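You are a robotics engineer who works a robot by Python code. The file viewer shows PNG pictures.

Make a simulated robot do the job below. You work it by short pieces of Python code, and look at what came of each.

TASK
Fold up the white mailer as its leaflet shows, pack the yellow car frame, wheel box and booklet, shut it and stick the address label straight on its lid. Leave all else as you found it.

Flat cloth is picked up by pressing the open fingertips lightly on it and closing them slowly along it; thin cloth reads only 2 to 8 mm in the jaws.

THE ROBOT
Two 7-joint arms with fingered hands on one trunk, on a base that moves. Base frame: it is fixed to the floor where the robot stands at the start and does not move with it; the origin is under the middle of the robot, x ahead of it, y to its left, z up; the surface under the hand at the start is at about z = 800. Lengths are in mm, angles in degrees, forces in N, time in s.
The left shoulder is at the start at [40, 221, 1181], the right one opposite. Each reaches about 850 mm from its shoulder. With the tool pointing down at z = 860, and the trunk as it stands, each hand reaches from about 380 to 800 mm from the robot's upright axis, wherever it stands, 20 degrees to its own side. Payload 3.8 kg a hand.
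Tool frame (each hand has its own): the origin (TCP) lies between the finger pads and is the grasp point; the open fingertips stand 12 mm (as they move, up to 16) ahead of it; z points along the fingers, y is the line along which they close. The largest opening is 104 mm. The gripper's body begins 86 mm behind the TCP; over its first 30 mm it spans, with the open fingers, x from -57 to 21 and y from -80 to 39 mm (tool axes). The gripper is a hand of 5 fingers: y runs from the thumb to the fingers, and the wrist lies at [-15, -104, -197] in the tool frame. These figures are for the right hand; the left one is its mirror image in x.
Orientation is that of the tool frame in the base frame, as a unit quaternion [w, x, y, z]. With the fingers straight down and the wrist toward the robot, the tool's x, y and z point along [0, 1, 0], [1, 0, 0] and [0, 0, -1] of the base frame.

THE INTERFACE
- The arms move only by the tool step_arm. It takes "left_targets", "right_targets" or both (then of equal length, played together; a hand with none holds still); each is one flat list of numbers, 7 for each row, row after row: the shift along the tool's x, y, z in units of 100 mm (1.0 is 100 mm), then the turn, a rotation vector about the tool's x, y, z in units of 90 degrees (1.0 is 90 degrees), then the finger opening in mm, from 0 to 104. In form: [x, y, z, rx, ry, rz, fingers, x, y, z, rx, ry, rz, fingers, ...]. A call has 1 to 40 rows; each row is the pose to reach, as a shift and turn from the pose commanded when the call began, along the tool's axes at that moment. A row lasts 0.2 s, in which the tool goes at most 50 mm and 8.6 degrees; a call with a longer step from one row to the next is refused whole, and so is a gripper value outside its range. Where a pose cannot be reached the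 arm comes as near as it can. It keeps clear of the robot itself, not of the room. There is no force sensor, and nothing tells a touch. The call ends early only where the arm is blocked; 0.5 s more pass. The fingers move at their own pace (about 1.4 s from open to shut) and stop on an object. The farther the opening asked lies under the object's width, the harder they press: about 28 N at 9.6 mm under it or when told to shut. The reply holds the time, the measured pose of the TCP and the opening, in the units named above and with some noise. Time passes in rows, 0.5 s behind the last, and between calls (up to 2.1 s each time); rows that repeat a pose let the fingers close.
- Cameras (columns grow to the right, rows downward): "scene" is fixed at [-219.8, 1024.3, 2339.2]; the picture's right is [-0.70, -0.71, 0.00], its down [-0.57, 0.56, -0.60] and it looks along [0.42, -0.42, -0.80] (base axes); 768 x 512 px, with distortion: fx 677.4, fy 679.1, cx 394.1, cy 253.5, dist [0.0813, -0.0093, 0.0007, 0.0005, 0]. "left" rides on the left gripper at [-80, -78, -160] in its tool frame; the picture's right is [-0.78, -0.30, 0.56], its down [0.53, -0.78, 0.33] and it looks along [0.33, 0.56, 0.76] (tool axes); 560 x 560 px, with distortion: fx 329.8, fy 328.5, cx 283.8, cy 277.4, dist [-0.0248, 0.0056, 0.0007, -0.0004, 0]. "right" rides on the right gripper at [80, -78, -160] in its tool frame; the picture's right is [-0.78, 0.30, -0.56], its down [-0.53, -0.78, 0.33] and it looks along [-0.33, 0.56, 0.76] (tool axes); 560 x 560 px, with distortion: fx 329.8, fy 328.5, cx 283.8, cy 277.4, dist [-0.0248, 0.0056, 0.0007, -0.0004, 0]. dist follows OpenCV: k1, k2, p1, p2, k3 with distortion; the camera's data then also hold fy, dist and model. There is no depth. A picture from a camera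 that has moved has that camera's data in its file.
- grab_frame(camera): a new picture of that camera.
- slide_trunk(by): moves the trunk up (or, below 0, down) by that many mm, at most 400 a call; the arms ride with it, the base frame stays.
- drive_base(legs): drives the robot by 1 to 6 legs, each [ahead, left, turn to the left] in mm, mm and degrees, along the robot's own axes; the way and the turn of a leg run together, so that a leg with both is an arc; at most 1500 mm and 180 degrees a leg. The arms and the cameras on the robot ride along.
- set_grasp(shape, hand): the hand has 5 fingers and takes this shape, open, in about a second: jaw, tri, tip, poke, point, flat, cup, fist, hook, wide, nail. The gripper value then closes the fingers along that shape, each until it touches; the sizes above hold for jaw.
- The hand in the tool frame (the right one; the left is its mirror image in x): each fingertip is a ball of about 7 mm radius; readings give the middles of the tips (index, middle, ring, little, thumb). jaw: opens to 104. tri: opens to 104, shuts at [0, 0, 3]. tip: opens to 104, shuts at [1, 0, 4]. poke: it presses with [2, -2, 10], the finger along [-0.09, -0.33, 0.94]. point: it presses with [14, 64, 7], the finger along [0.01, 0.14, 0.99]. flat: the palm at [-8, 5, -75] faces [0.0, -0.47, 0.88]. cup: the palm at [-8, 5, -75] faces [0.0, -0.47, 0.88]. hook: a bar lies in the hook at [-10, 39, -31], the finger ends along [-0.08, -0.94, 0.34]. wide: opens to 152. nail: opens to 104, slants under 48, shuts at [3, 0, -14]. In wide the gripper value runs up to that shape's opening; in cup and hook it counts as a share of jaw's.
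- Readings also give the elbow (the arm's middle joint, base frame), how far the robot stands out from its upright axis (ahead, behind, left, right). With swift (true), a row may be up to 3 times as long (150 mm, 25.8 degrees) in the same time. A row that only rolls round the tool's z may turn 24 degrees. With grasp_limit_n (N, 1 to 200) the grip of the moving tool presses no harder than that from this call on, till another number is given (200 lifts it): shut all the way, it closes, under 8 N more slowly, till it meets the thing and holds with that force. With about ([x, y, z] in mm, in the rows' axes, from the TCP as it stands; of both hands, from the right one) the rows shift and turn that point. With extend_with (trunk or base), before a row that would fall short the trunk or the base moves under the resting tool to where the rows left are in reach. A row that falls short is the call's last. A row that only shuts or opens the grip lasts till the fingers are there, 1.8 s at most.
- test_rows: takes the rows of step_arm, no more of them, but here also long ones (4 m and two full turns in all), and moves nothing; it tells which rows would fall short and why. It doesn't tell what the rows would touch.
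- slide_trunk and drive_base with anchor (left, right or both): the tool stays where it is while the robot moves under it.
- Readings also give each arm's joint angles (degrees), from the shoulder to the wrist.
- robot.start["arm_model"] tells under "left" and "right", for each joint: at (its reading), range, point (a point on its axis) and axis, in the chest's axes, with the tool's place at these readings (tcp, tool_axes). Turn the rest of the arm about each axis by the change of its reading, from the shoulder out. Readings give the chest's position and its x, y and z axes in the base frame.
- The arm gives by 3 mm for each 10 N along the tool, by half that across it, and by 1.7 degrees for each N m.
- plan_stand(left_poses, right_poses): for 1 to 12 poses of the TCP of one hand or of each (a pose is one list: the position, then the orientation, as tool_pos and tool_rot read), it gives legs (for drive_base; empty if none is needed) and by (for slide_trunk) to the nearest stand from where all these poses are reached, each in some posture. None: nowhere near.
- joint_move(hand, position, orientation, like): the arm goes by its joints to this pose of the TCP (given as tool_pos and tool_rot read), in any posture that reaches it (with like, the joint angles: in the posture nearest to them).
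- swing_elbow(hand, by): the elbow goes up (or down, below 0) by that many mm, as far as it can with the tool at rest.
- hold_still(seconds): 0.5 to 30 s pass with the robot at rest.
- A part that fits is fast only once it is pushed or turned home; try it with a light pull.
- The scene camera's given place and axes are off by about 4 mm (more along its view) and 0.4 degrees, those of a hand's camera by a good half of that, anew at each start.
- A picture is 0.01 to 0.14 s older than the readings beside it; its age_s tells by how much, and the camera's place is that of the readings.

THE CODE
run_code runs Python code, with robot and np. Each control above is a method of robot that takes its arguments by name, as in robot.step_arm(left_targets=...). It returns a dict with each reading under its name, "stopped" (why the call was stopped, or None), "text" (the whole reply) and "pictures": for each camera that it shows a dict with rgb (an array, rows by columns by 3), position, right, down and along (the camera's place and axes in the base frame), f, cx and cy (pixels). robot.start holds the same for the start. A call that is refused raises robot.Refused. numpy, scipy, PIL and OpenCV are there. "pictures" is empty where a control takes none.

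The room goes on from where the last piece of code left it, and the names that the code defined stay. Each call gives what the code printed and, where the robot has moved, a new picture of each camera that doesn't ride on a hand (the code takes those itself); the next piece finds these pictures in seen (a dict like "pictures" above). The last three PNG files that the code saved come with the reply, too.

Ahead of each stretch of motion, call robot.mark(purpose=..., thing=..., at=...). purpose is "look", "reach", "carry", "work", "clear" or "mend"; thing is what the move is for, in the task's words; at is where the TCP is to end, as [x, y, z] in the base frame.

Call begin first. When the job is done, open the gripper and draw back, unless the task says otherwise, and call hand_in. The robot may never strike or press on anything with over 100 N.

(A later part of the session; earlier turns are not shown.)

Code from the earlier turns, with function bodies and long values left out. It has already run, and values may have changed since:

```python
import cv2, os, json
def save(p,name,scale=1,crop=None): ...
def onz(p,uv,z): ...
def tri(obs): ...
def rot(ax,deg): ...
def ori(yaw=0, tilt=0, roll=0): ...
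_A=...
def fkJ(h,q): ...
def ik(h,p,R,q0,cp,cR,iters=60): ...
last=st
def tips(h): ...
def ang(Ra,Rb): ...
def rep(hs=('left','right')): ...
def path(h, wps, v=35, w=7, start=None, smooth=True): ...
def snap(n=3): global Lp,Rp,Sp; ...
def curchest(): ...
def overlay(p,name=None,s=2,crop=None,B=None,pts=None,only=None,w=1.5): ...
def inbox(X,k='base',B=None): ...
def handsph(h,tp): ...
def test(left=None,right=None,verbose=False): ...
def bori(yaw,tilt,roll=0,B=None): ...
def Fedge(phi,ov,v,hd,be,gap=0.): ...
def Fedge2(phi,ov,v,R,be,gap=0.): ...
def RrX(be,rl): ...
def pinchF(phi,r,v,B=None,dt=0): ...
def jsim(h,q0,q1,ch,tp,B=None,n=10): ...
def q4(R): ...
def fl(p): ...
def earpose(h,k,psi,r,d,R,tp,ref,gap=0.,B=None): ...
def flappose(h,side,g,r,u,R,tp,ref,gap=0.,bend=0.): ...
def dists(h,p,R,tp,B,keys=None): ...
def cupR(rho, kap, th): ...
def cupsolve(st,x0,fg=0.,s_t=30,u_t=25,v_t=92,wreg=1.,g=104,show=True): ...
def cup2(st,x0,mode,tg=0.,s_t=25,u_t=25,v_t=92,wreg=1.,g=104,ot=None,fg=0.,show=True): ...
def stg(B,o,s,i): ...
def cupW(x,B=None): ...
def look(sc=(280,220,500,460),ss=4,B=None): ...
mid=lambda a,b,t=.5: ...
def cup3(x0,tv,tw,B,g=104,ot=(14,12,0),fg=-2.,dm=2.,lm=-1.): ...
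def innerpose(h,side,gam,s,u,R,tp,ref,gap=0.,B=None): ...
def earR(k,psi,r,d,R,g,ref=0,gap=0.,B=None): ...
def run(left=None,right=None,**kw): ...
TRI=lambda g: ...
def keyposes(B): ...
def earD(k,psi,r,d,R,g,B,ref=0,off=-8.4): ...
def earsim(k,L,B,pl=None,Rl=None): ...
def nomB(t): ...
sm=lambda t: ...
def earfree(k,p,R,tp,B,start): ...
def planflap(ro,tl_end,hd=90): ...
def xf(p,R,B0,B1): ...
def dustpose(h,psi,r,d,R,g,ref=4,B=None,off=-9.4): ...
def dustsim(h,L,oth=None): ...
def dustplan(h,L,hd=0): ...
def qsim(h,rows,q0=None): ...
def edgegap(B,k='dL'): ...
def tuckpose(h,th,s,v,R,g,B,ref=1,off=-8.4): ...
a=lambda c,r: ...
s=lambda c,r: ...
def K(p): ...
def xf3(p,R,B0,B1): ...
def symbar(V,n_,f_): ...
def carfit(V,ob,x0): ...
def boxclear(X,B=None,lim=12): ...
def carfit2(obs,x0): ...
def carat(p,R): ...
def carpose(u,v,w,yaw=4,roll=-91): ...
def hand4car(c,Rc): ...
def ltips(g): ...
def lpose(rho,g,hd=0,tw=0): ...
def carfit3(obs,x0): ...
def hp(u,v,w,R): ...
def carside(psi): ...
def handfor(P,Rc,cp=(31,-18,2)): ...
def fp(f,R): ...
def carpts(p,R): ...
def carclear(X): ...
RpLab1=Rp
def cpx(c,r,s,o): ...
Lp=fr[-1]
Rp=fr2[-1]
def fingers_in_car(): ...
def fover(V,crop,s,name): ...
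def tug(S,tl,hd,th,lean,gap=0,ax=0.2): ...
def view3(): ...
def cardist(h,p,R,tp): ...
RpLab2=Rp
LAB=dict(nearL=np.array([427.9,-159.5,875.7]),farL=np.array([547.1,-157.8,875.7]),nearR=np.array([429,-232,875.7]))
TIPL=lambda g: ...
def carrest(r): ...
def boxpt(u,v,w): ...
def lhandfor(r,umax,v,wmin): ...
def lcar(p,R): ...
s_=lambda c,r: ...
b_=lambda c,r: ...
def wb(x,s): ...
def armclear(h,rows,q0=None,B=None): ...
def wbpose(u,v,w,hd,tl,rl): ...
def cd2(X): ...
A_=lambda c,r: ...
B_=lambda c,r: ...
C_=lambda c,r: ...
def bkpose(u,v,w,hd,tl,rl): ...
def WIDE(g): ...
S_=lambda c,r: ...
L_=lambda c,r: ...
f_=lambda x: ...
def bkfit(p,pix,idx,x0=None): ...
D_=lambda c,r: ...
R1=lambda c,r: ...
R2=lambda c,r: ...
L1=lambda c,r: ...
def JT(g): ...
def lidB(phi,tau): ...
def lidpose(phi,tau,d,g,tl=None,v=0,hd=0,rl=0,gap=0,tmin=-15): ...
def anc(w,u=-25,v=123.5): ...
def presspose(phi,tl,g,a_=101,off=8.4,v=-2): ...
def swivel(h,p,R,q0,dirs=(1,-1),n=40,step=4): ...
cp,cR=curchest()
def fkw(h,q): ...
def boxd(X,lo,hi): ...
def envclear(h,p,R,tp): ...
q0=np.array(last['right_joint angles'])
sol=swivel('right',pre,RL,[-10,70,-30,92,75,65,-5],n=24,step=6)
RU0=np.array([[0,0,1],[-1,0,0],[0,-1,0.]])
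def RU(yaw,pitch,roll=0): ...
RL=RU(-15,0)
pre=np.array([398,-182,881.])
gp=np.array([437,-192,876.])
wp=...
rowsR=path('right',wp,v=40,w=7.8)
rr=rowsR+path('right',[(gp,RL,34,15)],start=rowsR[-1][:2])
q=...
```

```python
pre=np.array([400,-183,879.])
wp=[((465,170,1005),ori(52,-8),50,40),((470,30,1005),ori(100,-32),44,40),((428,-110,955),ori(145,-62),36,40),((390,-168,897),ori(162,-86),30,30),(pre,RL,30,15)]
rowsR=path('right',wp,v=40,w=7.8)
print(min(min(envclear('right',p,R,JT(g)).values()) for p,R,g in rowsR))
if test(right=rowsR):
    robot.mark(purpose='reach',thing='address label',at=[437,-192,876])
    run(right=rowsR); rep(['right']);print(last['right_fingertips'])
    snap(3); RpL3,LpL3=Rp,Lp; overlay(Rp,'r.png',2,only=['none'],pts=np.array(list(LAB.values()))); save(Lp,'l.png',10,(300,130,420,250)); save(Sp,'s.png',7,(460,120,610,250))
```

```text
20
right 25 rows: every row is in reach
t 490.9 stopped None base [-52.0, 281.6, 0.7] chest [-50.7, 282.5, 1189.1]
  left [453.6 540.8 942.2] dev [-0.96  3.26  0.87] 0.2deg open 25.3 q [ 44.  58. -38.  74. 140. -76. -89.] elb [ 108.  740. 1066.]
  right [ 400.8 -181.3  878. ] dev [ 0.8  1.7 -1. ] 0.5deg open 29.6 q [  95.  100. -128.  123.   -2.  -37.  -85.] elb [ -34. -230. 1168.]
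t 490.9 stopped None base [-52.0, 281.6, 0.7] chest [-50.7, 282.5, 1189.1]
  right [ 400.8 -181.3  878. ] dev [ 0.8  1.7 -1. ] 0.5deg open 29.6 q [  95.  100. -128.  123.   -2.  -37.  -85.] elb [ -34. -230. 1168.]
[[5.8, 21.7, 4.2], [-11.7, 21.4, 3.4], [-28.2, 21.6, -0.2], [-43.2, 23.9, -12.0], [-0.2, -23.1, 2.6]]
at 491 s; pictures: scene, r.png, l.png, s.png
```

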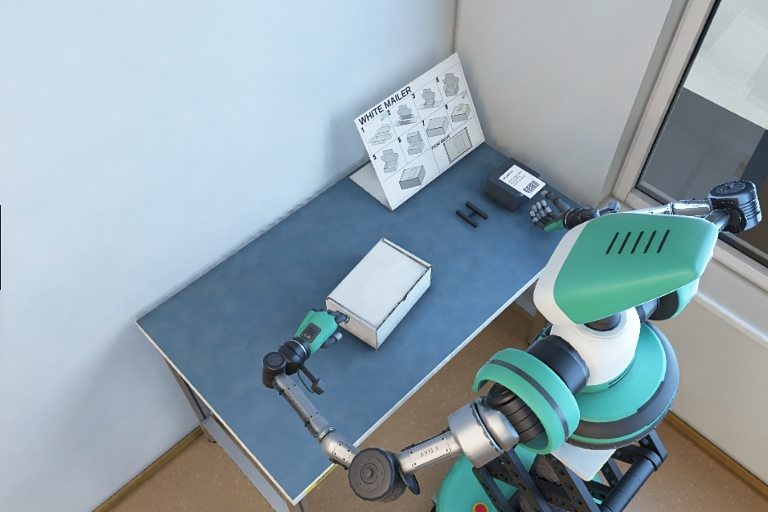

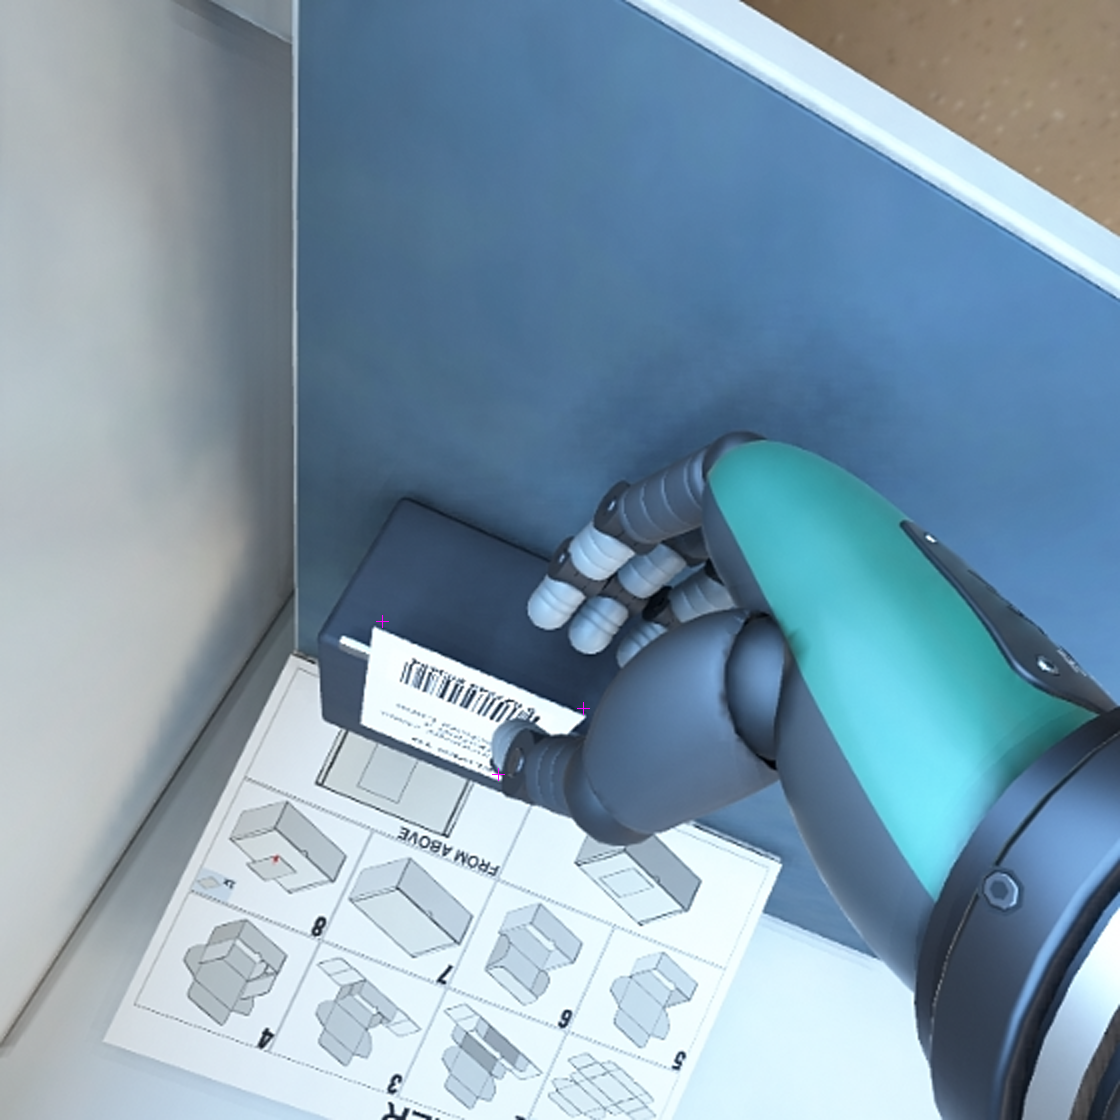

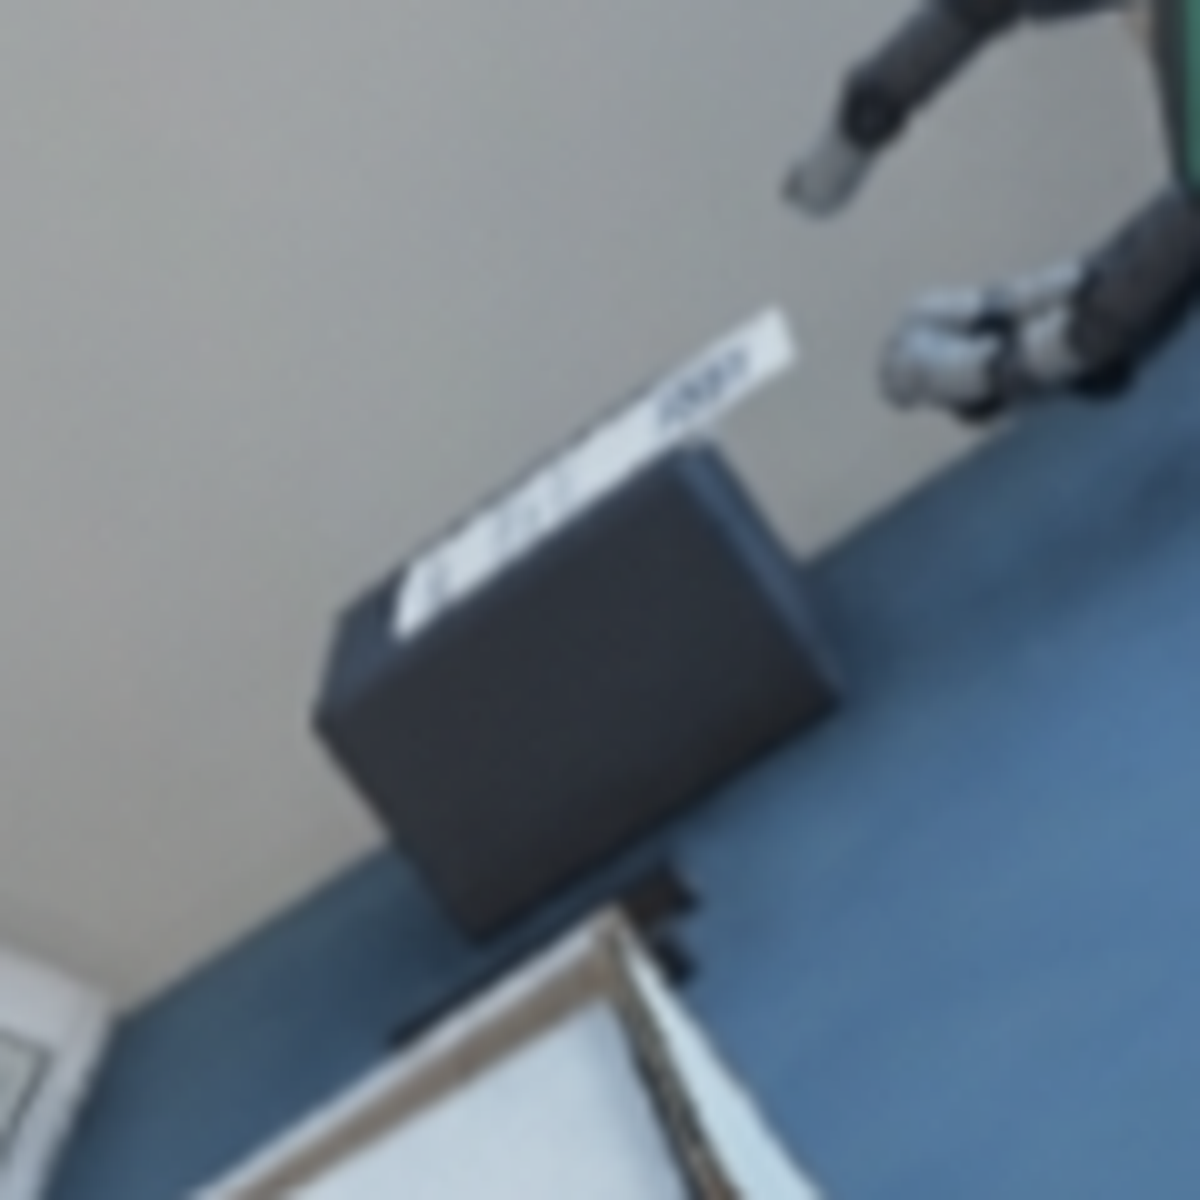

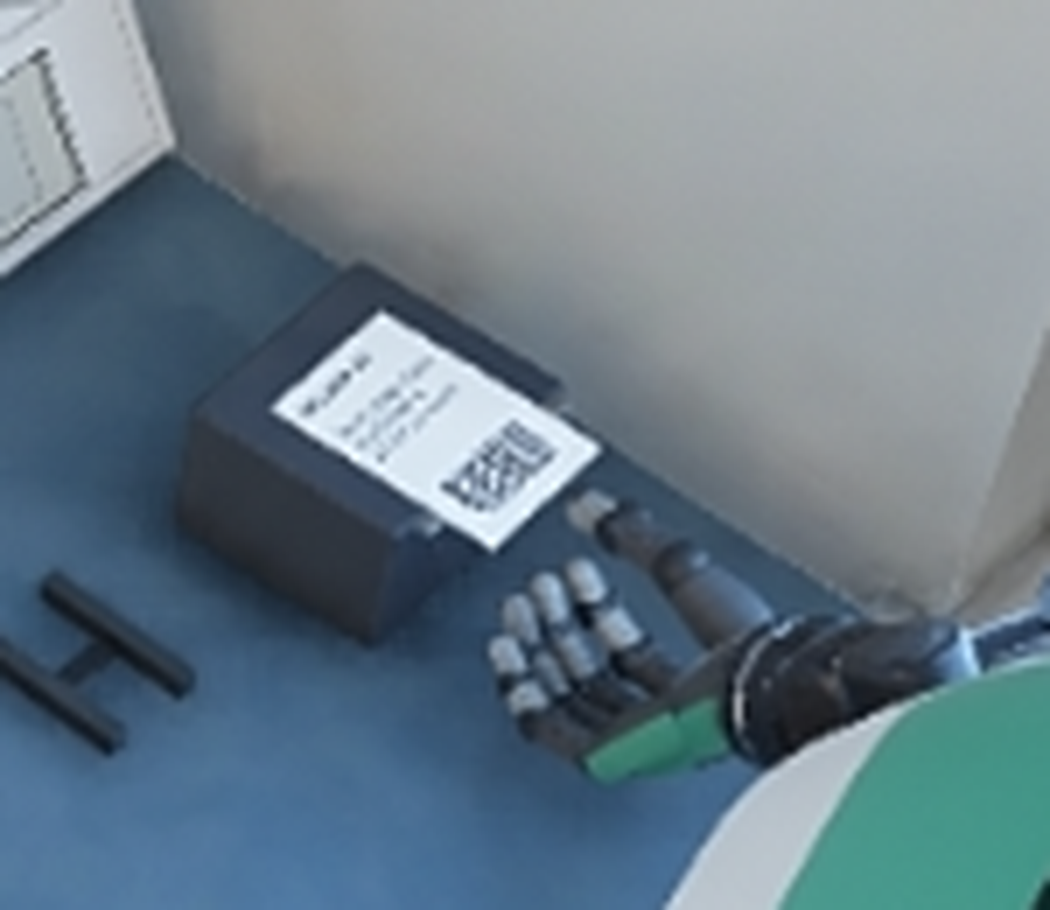

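```python
save(Rp,'r.png',7,(150,290,320,400))
S7=lambda c,r: cpx(c,r,7,(460,120)); L10=lambda c,r: cpx(c,r,10,(300,130))
print('nearL',tri([(Rp,C_(586,716)),(RpLab2,C_(195,900)),(RpLab1,C_(657,1021))]))
print('nearL+L',tri([(Rp,C_(586,716)),(Lp,L10(800,352)),(RpLab1,C_(657,1021))]))
print('nearR',tri([(Rp,C_(373,626)),(Sp,S7(602,446)),(Lp,L10(780,305))]))
for z in (876,878,880): print(z,onz(Rp,[C_(586,716),C_(373,626),C_(361,725),C_(341,638),C_(368,649)],z).round(1).tolist(),onz(Sp,[S7(494,551),S7(602,446),S7(382,311),S7(272,410)],z).round(1).tolist())
print('bar',tri([(RpLab2,C_(287,952)),(RpLab1,C_(718,1001))]))
```

```text
nearL (array([ 427.79, -158.78,  878.08]), [1.2, 1.0, 0.5])
nearL+L (array([ 425.73, -158.07,  877.32]), [1.2, 3.7, 2.6])
nearR (array([ 428.35, -233.85,  876.71]), [2.0, 0.5, 2.3])
876 [[432.2, -156.3, 876.0], [435.7, -234.3, 876.0], [560.2, -227.7, 876.0], [458.6, -244.3, 876.0], [457.8, -234.0, 876.0]] [[423.7, -157.8, 876.0], [428.7, -235.1, 876.0], [542.7, -230.5, 876.0], [538.4, -153.5, 876.0]]
878 [[427.2, -157.7, 878.0], [430.6, -233.9, 878.0], [552.2, -227.4, 878.0], [453.0, -243.6, 878.0], [452.2, -233.5, 878.0]] [[422.8, -156.2, 878.0], [427.8, -233.4, 878.0], [541.7, -228.8, 878.0], [537.4, -151.9, 878.0]]
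880 [[422.3, -159.1, 880.0], [425.6, -233.5, 880.0], [544.2, -227.1, 880.0], [447.4, -242.9, 880.0], [446.6, -233.1, 880.0]] [[421.9, -154.6, 880.0], [426.9, -231.7, 880.0], [540.6, -227.1, 880.0], [536.4, -150.3, 880.0]]
bar (array([ 452.29, -146.16,  876.26]), [0.3, 0.3])
at 491 s; pictures: r.png
```

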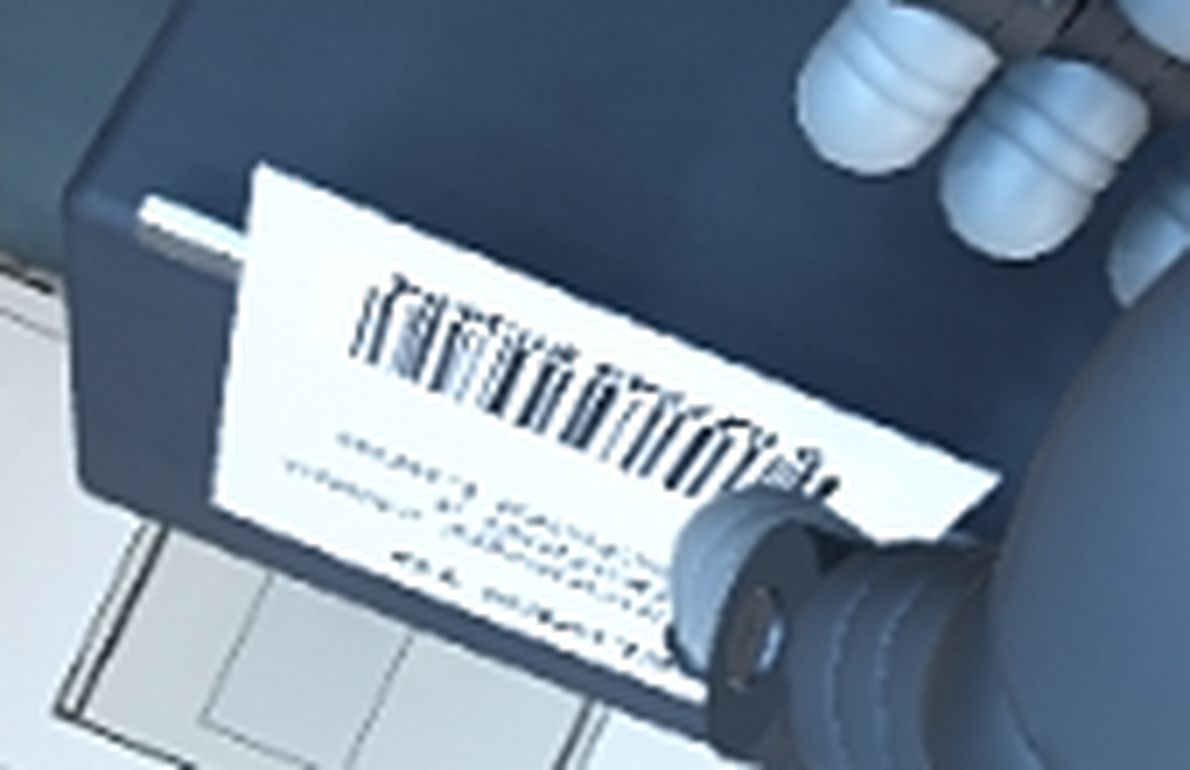

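```python
RL=RU(-11,0); gp=np.array([436.8,-195.5,878.6])
rows=path('right',[(gp-[8,-1,0],RL,24,15),(gp,RL,20,6)])
rows+=[(gp,RL,g) for g in (12,6,0,0,0)]
run(right=rows,grasp_limit_n=10); rep(['right']);print(last['right_fingertips'],tips('right'))
snap(2); RpL4=Rp; save(Rp,'r.png',6,(150,240,340,420)); save(Lp,'l.png',10,(300,130,420,250)); save(Sp,'s.png',7,(460,120,610,250))
```

```text
t 495.0 stopped None base [-52.0, 281.6, 0.7] chest [-51.0, 282.5, 1189.1]
  left [453.5 540.9 942.5] dev [-1.06  3.36  1.17] 0.2deg open 25.3 q [ 44.  58. -38.  74. 140. -76. -89.] elb [ 108.  740. 1066.]
  right [ 436.1 -195.   878.8] dev [-0.7  0.5  0.2] 0.2deg open 5.3 q [  95.   96. -125.  115.    1.  -30.  -88.] elb [ -13. -232. 1170.]
t 495.0 stopped None base [-52.0, 281.6, 0.7] chest [-51.0, 282.5, 1189.1]
  right [ 436.1 -195.   878.8] dev [-0.7  0.5  0.2] 0.2deg open 5.3 q [  95.   96. -125.  115.    1.  -30.  -88.] elb [ -13. -232. 1170.]
[[4.5, 7.4, 2.1], [-11.5, 8.8, 3.1], [-27.3, 6.1, 0.1], [-43.0, 7.1, -11.8], [1.4, -3.3, 1.0]] [[ 437.29 -199.8   871.38]
 [ 441.34 -184.28  870.03]
 [ 441.44 -168.21  872.78]
 [ 432.77 -150.51  871.84]
 [ 436.81 -196.58  882.09]]
at 495 s; pictures: scene, r.png, l.png, s.png
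```

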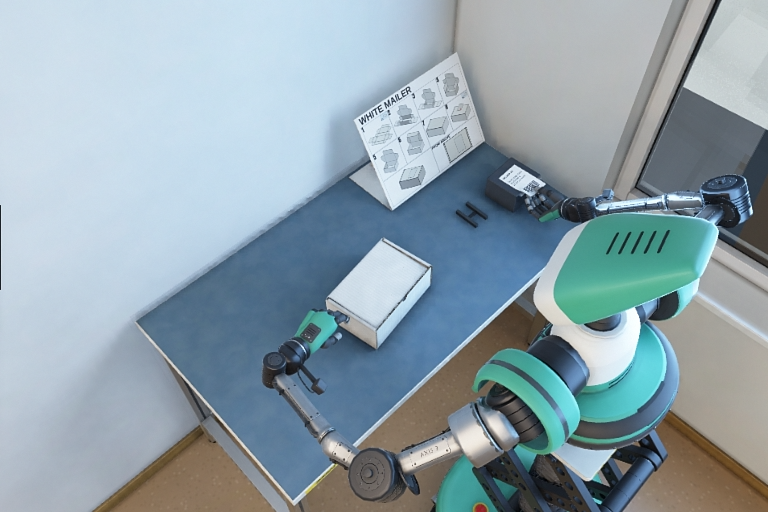

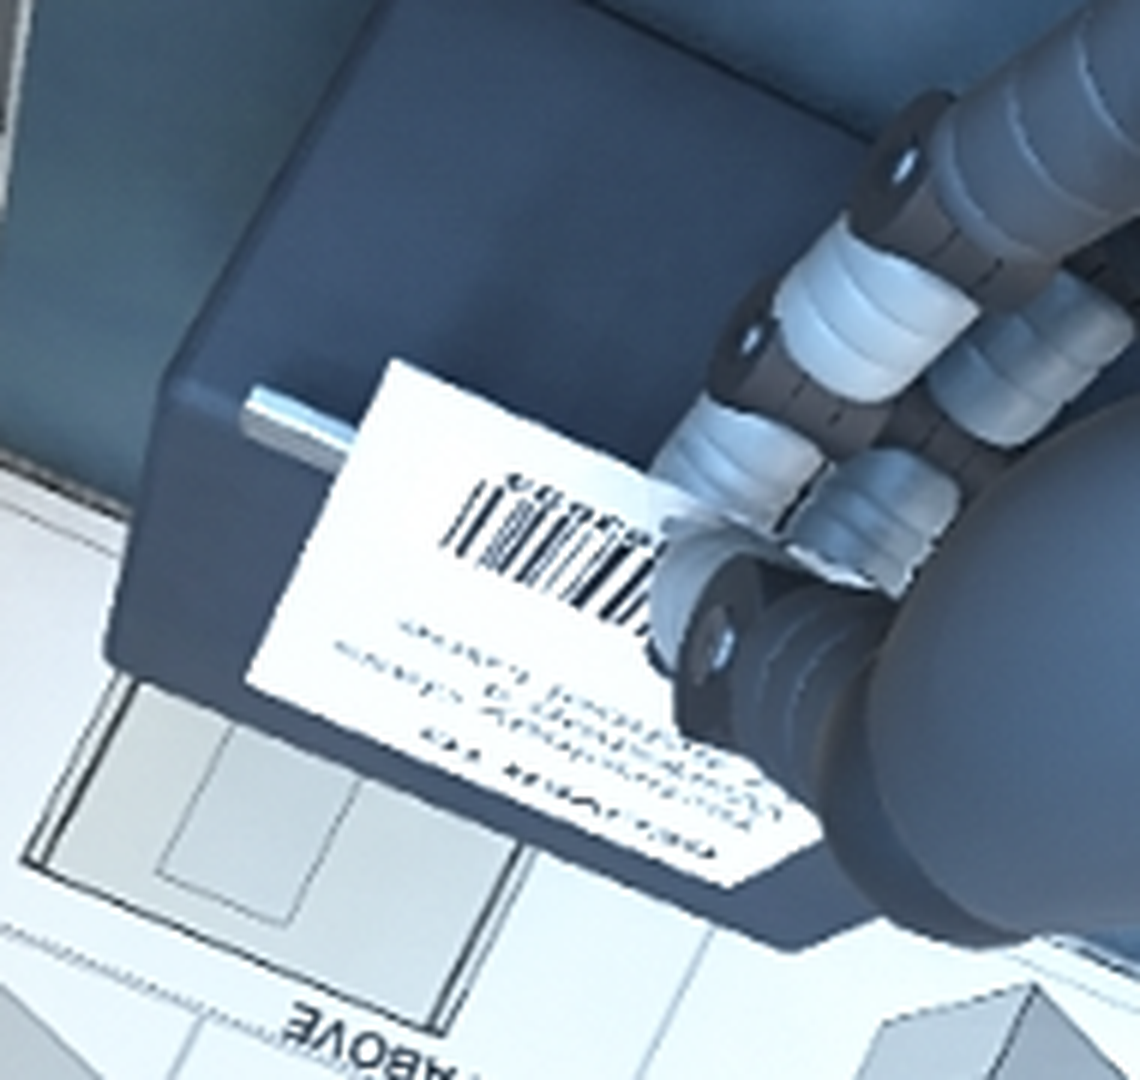

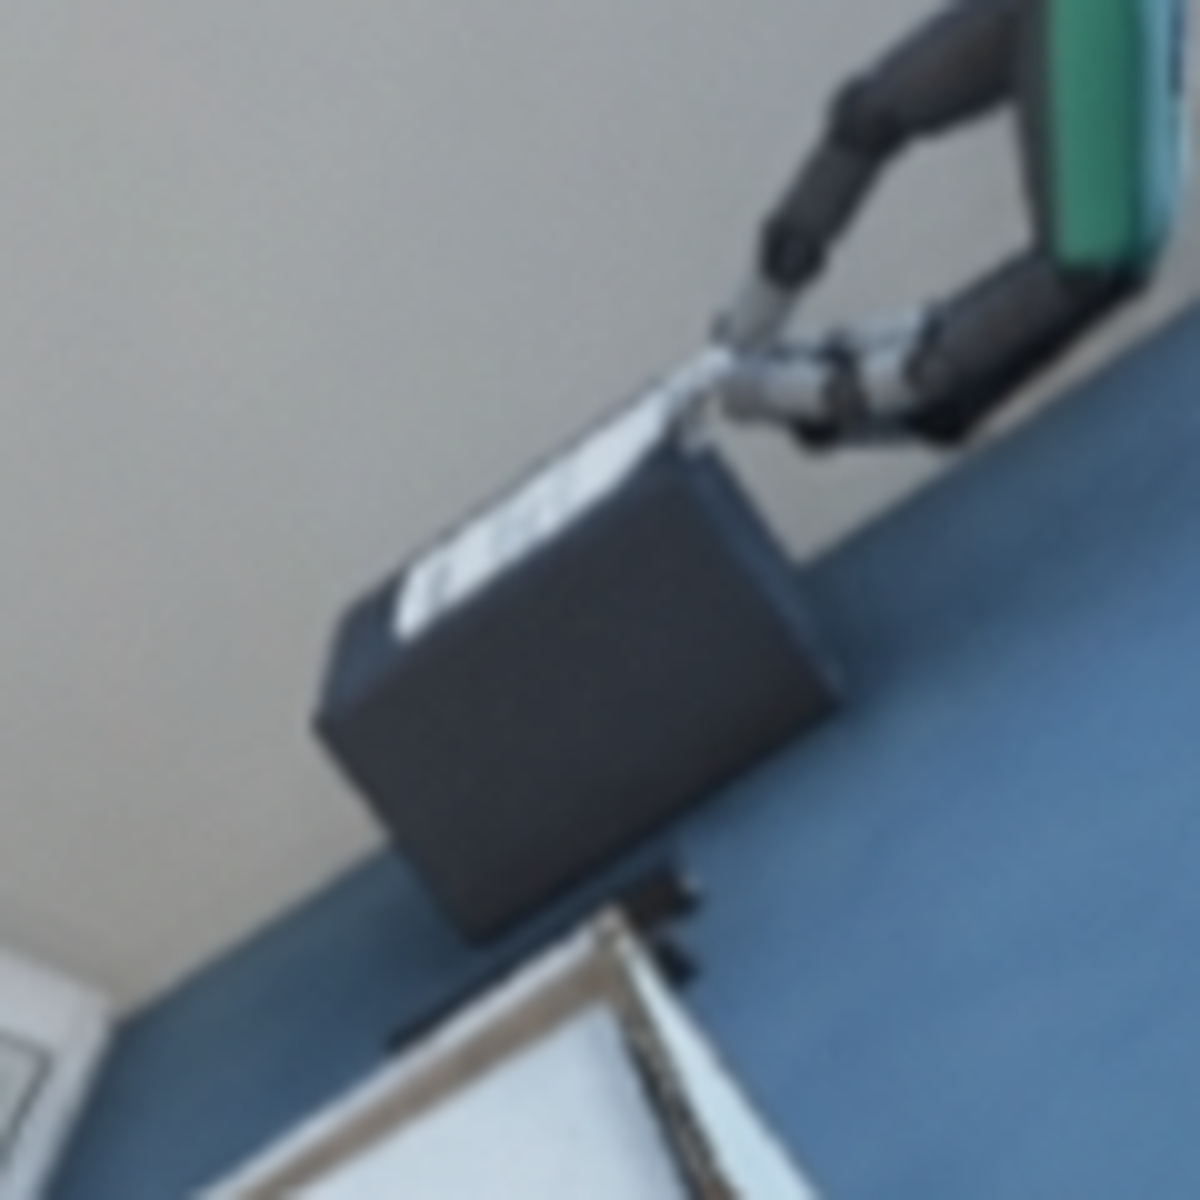

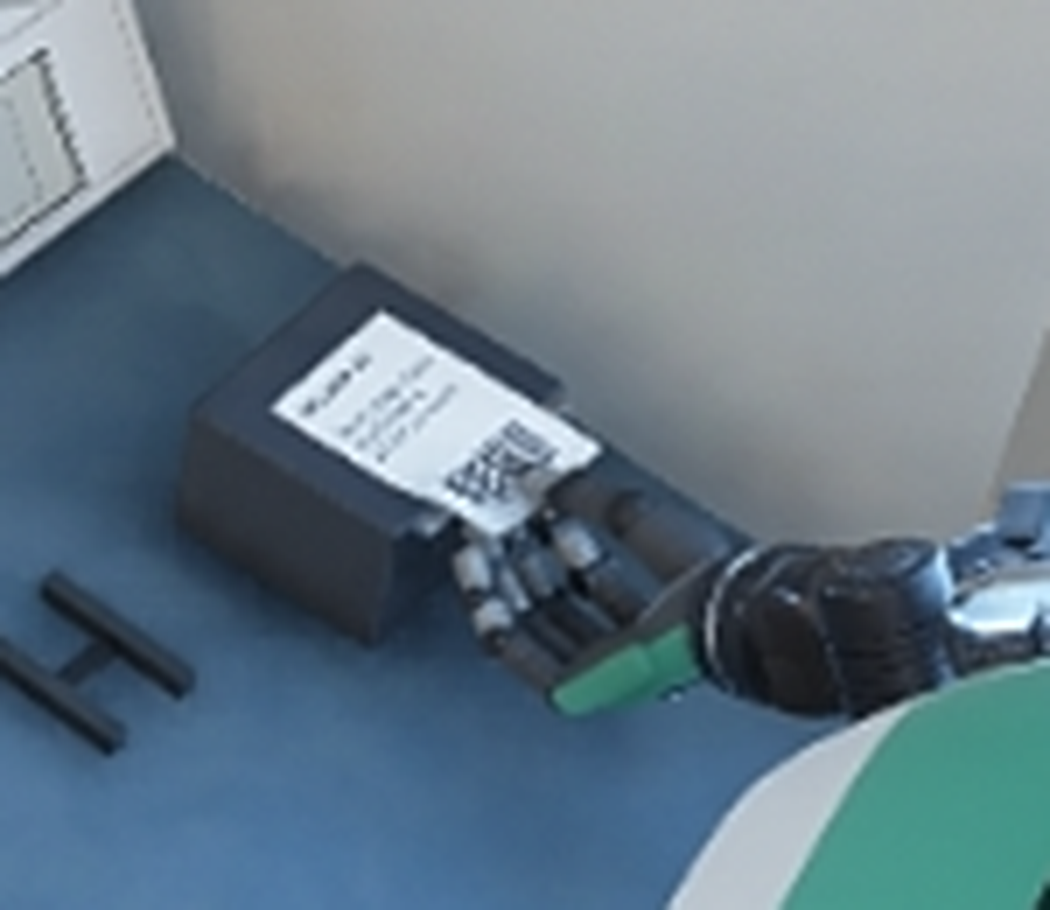

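```python
robot.mark(purpose='carry',thing='address label',at=list(boxpt(-50,0,125)))
rows=path('right',[(gp+[1.5,0,10],RU(-11,5),0,4),(gp+[5.5,0.2,30],RU(-11,14),0,6)])
run(right=rows); rep(['right']);print(last['right_fingertips'])
snap(2); save(Rp,'r.png',6,(150,240,340,420)); save(Lp,'l.png',10,(300,110,420,230)); save(Sp,'s.png',7,(460,120,610,250))
```

```text
t 496.6 stopped None base [-52.0, 281.6, 0.7] chest [-50.9, 282.7, 1189.1]
  left [453.5 541.  942.4] dev [-1.06  3.46  1.07] 0.2deg open 25.3 q [ 44.  58. -38.  74. 140. -76. -89.] elb [ 108.  740. 1066.]
  right [ 441.7 -194.8  909.7] dev [-0.6  0.5  1.1] 0.3deg open 5.3 q [  93.   97. -109.  116.   49.  -40. -129.] elb [ -16. -227. 1176.]
t 496.6 stopped None base [-52.0, 281.6, 0.7] chest [-50.9, 282.7, 1189.1]
  right [ 441.7 -194.8  909.7] dev [-0.6  0.5  1.1] 0.3deg open 5.3 q [  93.   97. -109.  116.   49.  -40. -129.] elb [ -16. -227. 1176.]
[[6.1, 8.1, 2.9], [-11.5, 8.8, 3.1], [-27.8, 5.0, -0.2], [-43.0, 7.1, -11.8], [1.4, -3.3, 1.0]]
at 497 s; pictures: scene, r.png, l.png, s.png
```

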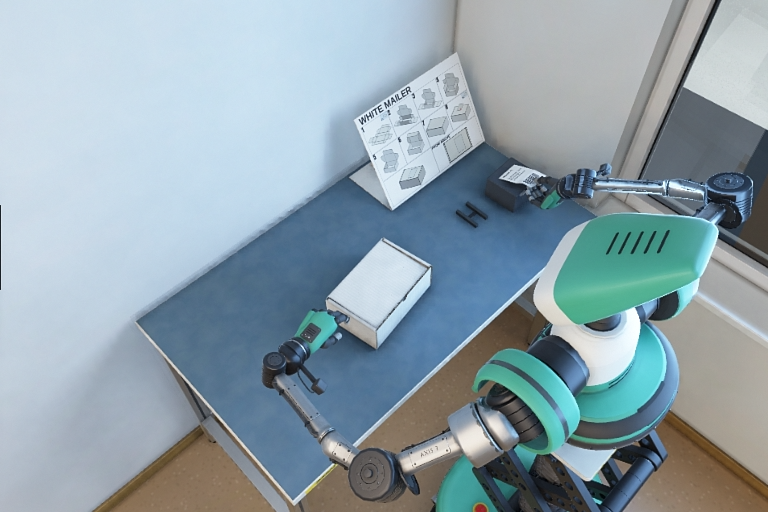

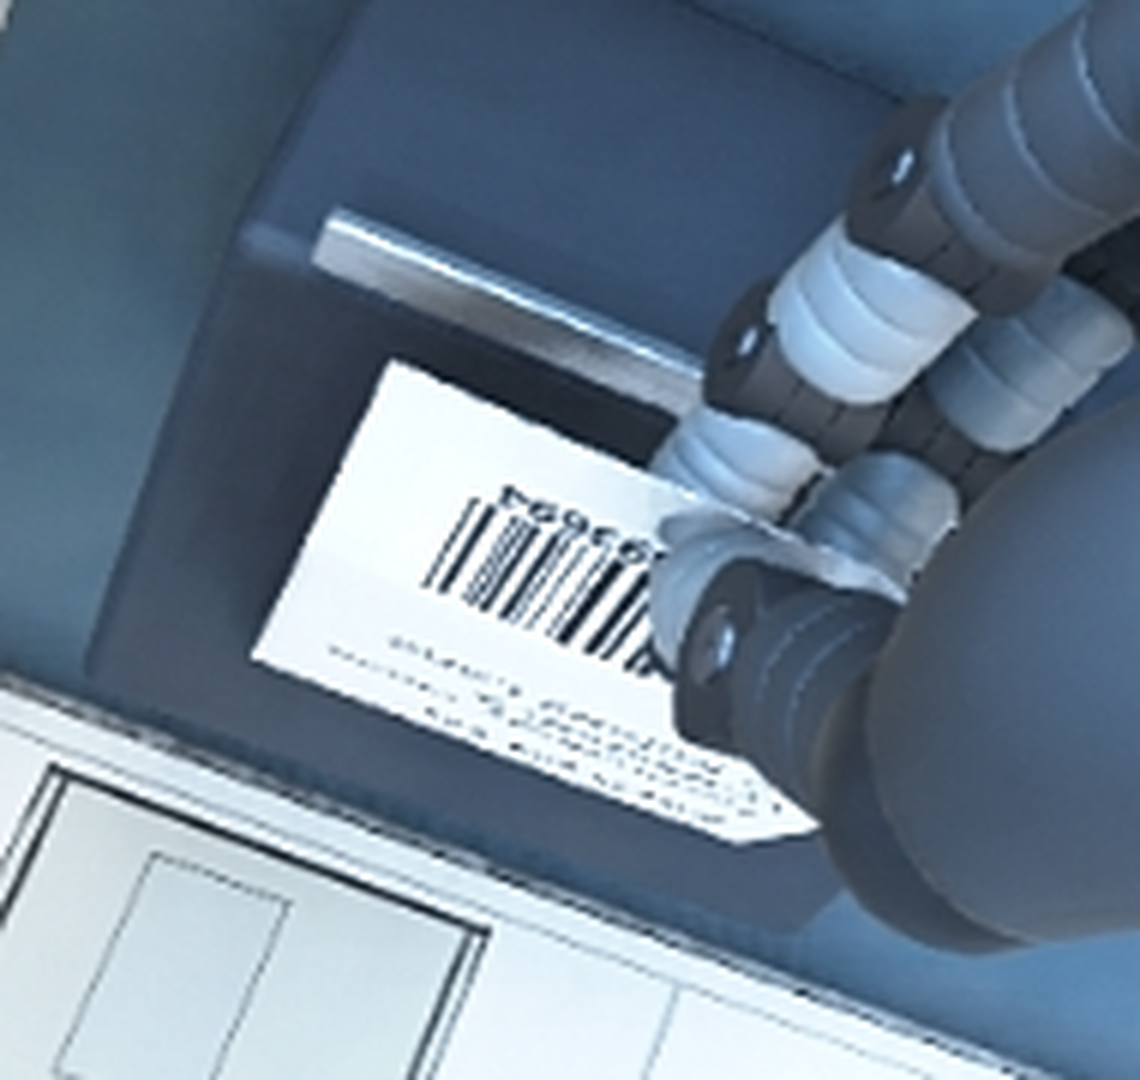

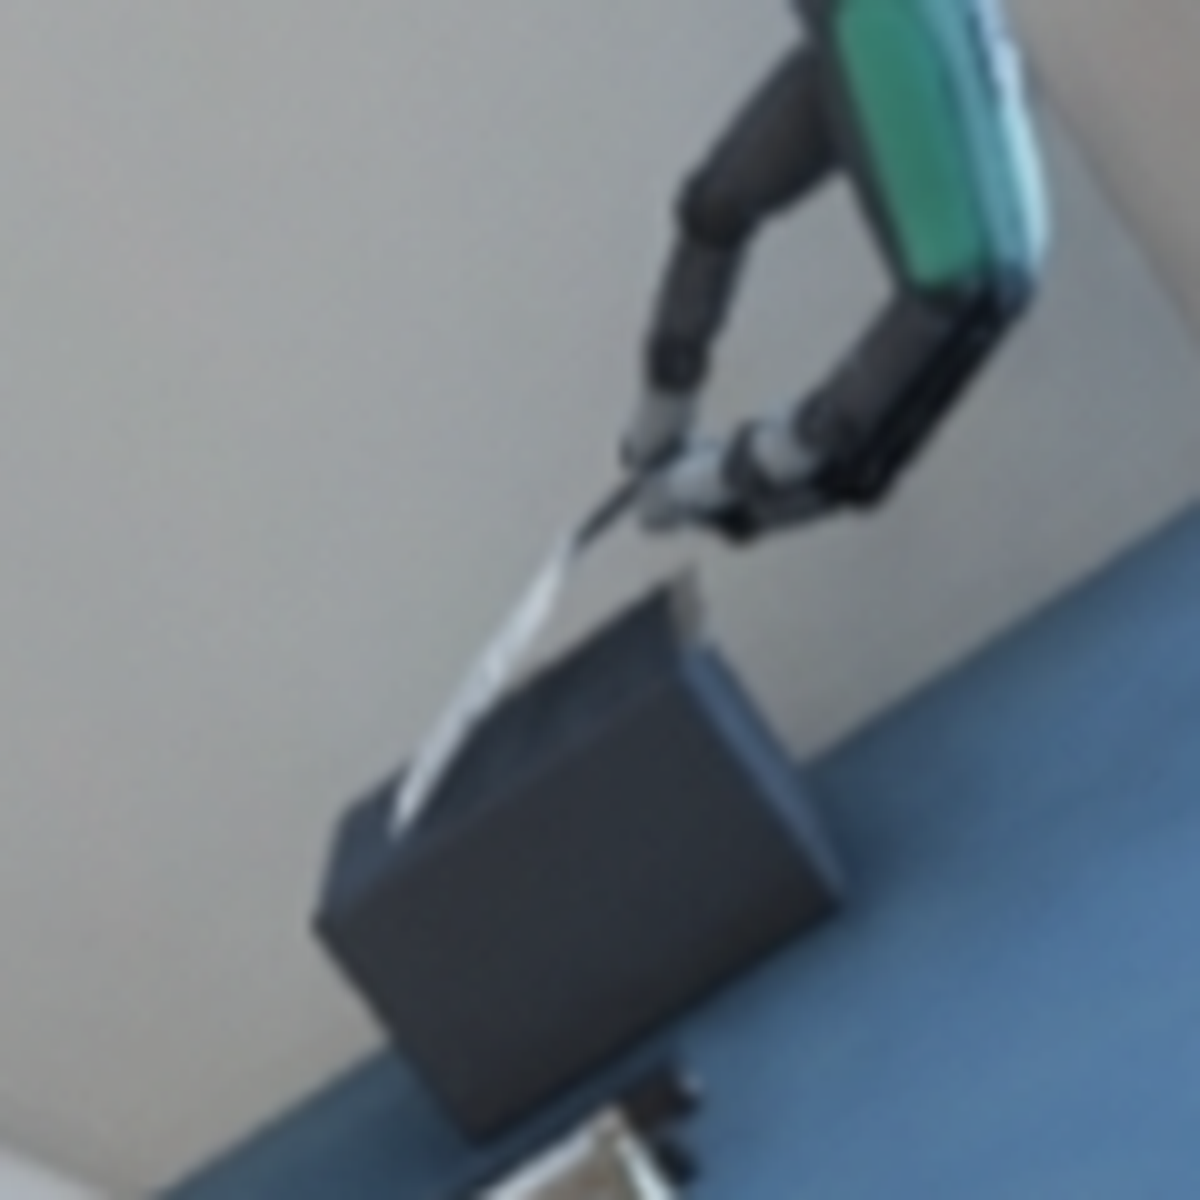

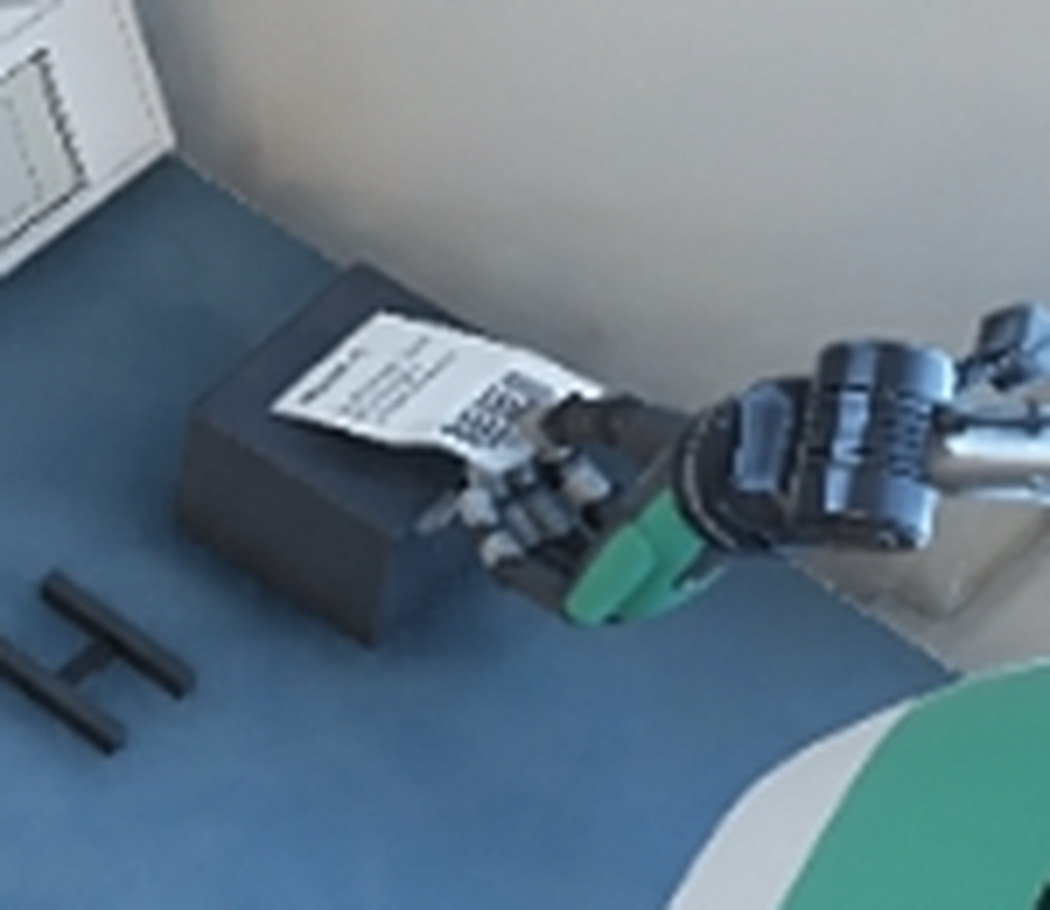

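```python
def RLab(yaw,pitch,roll=0,rel=-13.5): return rot([0,0,1],yaw)@rot([0,1,0],pitch)@rot([1,0,0],roll)@rot([0,0,1],rel)@RU0
wp1=[((447,-194,935),RLab(2.5,16),0,8),((452,-185,960),RLab(4,14),0,14)]
rows1=path('right',wp1)
wp2=[((490,-40,975),RLab(16,10),0,35),((490,150,975),RLab(16,10),0,40),(boxpt(-52,-30,172),RLab(10,14),0,35),(boxpt(-50,0,165),RLab(9.1,16),0,15)]
rows2=path('right',wp2,start=rows1[-1][:2])
rows3=path('right',[(boxpt(-46,0,125),RLab(9.1,25),0,15),(boxpt(-60,0,125),RLab(9.1,40),0,15)],start=rows2[-1][:2])
rr=rows1+rows2+rows3
q=np.array(last['right_joint angles'])
for p,R,g in rr:
    q,e,m,P=ik('right',p,R,q,*curchest(),iters=16)
    print(p.round(),q.round(),'e%.0f m%.0f'%(e,m),'elb',P[3].round(),envclear('right',p,R,JT(g))['box'])
test(right=rr,verbose=True)
```

```text
[ 444. -195.  916.] [  85.   96. -100.  116.   50.  -41. -129.] e0 m28 elb [ -12. -232. 1181.] 352
[ 445. -195.  922.] [  79.   96.  -94.  116.   51.  -43. -130.] e0 m28 elb [ -10. -232. 1184.] 352
[ 446. -194.  929.] [  75.   96.  -88.  117.   52.  -44. -131.] e0 m27 elb [  -9. -232. 1187.] 352
[ 447. -193.  937.] [  71.   96.  -84.  117.   53.  -46. -132.] e0 m27 elb [  -8. -232. 1189.] 352
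[ 450. -189.  949.] [  68.   97.  -80.  118.   53.  -46. -132.] e0 m26 elb [ -10. -232. 1193.] 350
[ 452. -185.  960.] [  66.   97.  -76.  119.   54.  -45. -133.] e0 m25 elb [ -11. -231. 1196.] 348
[ 460. -153.  963.] [  64.   95.  -73.  121.   52.  -47. -131.] e0 m23 elb [  -0. -231. 1191.] 320
[ 469. -122.  967.] [  63.   92.  -71.  122.   50.  -48. -129.] e0 m22 elb [  12. -231. 1184.] 291
[477. -90. 970.] [  61.   89.  -69.  124.   48.  -50. -128.] e0 m20 elb [  27. -229. 1175.] 262
[485. -58. 973.] [  61.   85.  -68.  124.   46.  -52. -128.] e0 m20 elb [  42. -226. 1165.] 234
[490. -24. 975.] [  61.   80.  -67.  125.   43.  -56. -126.] e0 m19 elb [  62. -221. 1152.] 202
[490.  14. 975.] [  62.   75.  -67.  127.   39.  -62. -122.] e0 m17 elb [  86. -211. 1136.] 166
[490.  52. 975.] [  63.   68.  -69.  127.   36.  -68. -118.] e0 m17 elb [ 112. -197. 1121.] 132
[490.  89. 975.] [  65.   61.  -71.  127.   34.  -73. -115.] e0 m17 elb [ 140. -179. 1109.] 99
[490. 127. 975.] [  68.   54.  -74.  125.   32.  -78. -112.] e0 m19 elb [ 168. -156. 1101.] 71
[488. 163. 975.] [  71.   47.  -77.  123.   31.  -82. -108.] e0 m21 elb [ 194. -131. 1098.] 52
[484. 195. 975.] [  74.   40.  -81.  121.   32.  -86. -103.] e0 m23 elb [ 218. -103. 1101.] 44
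[479. 228. 974.] [ 78.  34. -85. 117.  33. -89. -98.] e0 m26 elb [ 240.  -73. 1109.] 44
[474. 261. 974.] [ 83.  27. -89. 113.  36. -91. -93.] e0 m24 elb [ 259.  -40. 1122.] 44
[470. 293. 974.] [ 87.  19. -93. 108.  40. -92. -89.] e0 m23 elb [ 273.   -5. 1138.] 44
[466. 322. 973.] [ 90.  13. -96. 103.  44. -91. -85.] e0 m24 elb [ 281.   28. 1154.] 44
[465. 336. 970.] [ 93.  10. -98. 100.  48. -90. -83.] e0 m25 elb [ 283.   45. 1166.] 41
[463. 350. 966.] [ 94.   6. -99.  97.  50. -89. -82.] e0 m26 elb [ 284.   61. 1173.] 38
[465. 350. 952.] [  94.    6. -100.   95.   54.  -87.  -84.] e0 m28 elb [ 284.   65. 1173.] 26
[466. 350. 938.] [  94.    5. -101.   92.   56.  -86.  -86.] e0 m28 elb [ 284.   68. 1169.] 14
[466. 350. 926.] [  93.    4. -101.   89.   60.  -85.  -89.] e0 m27 elb [ 283.   72. 1167.] 6
[460. 349. 926.] [ 94.   4. -99.  86.  68. -86. -93.] e0 m27 elb [ 284.   76. 1172.] 9
[453. 348. 926.] [ 95.   2. -99.  82.  76. -88. -98.] e0 m25 elb [ 283.   82. 1178.] 11
right 28 rows: every row is in reach
right fingertips at the last pose, as now bent (base frame): [[450.0, 342.0, 920.0], [450.0, 358.0, 916.0], [450.0, 376.0, 919.0], [440.0, 392.0, 922.0], [456.0, 348.0, 929.0]]
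at 497 s; pictures: scene
```

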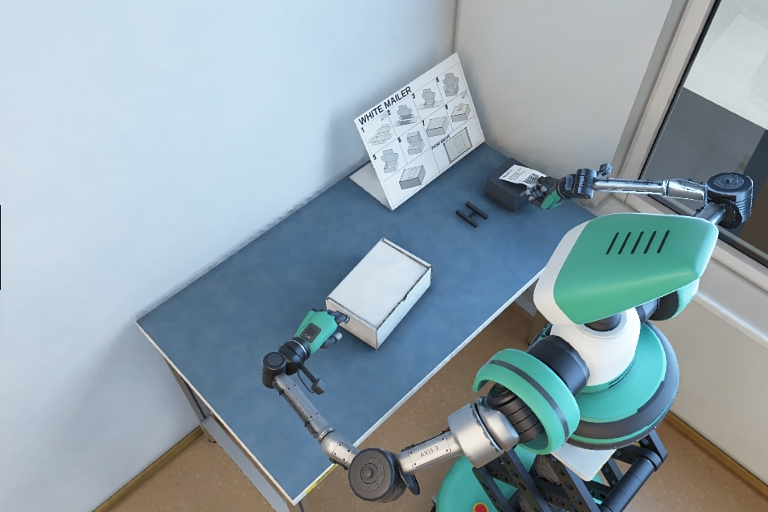

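```python
run(right=rows1); rep(['right']);print(last['right_fingertips'])
snap(2); RpL5,LpL5,SpL5=Rp,Lp,Sp; save(Rp,'r.png',6,(150,240,340,420)); save(Lp,'l.png',10,(290,100,410,220)); save(Sp,'s.png',7,(460,120,610,250))
```

```text
t 498.3 stopped None base [-52.0, 281.6, 0.7] chest [-50.8, 282.7, 1189.1]
  left [453.6 541.  942.4] dev [-0.96  3.46  1.07] 0.2deg open 25.3 q [ 44.  58. -38.  74. 140. -76. -89.] elb [ 108.  740. 1066.]
  right [ 451.3 -183.5  960.4] dev [-0.7  1.5  0.4] 0.2deg open 5.3 q [  95.   98. -103.  119.   54.  -49. -135.] elb [ -18. -235. 1181.]
t 498.3 stopped None base [-52.0, 281.6, 0.7] chest [-50.8, 282.7, 1189.1]
  right [ 451.3 -183.5  960.4] dev [-0.7  1.5  0.4] 0.2deg open 5.3 q [  95.   98. -103.  119.   54.  -49. -135.] elb [ -18. -235. 1181.]
[[6.1, 8.1, 2.9], [-11.5, 8.8, 3.1], [-27.8, 5.0, -0.2], [-43.0, 7.1, -11.8], [1.4, -3.3, 1.0]]
at 498 s; pictures: scene, r.png, l.png, s.png
```

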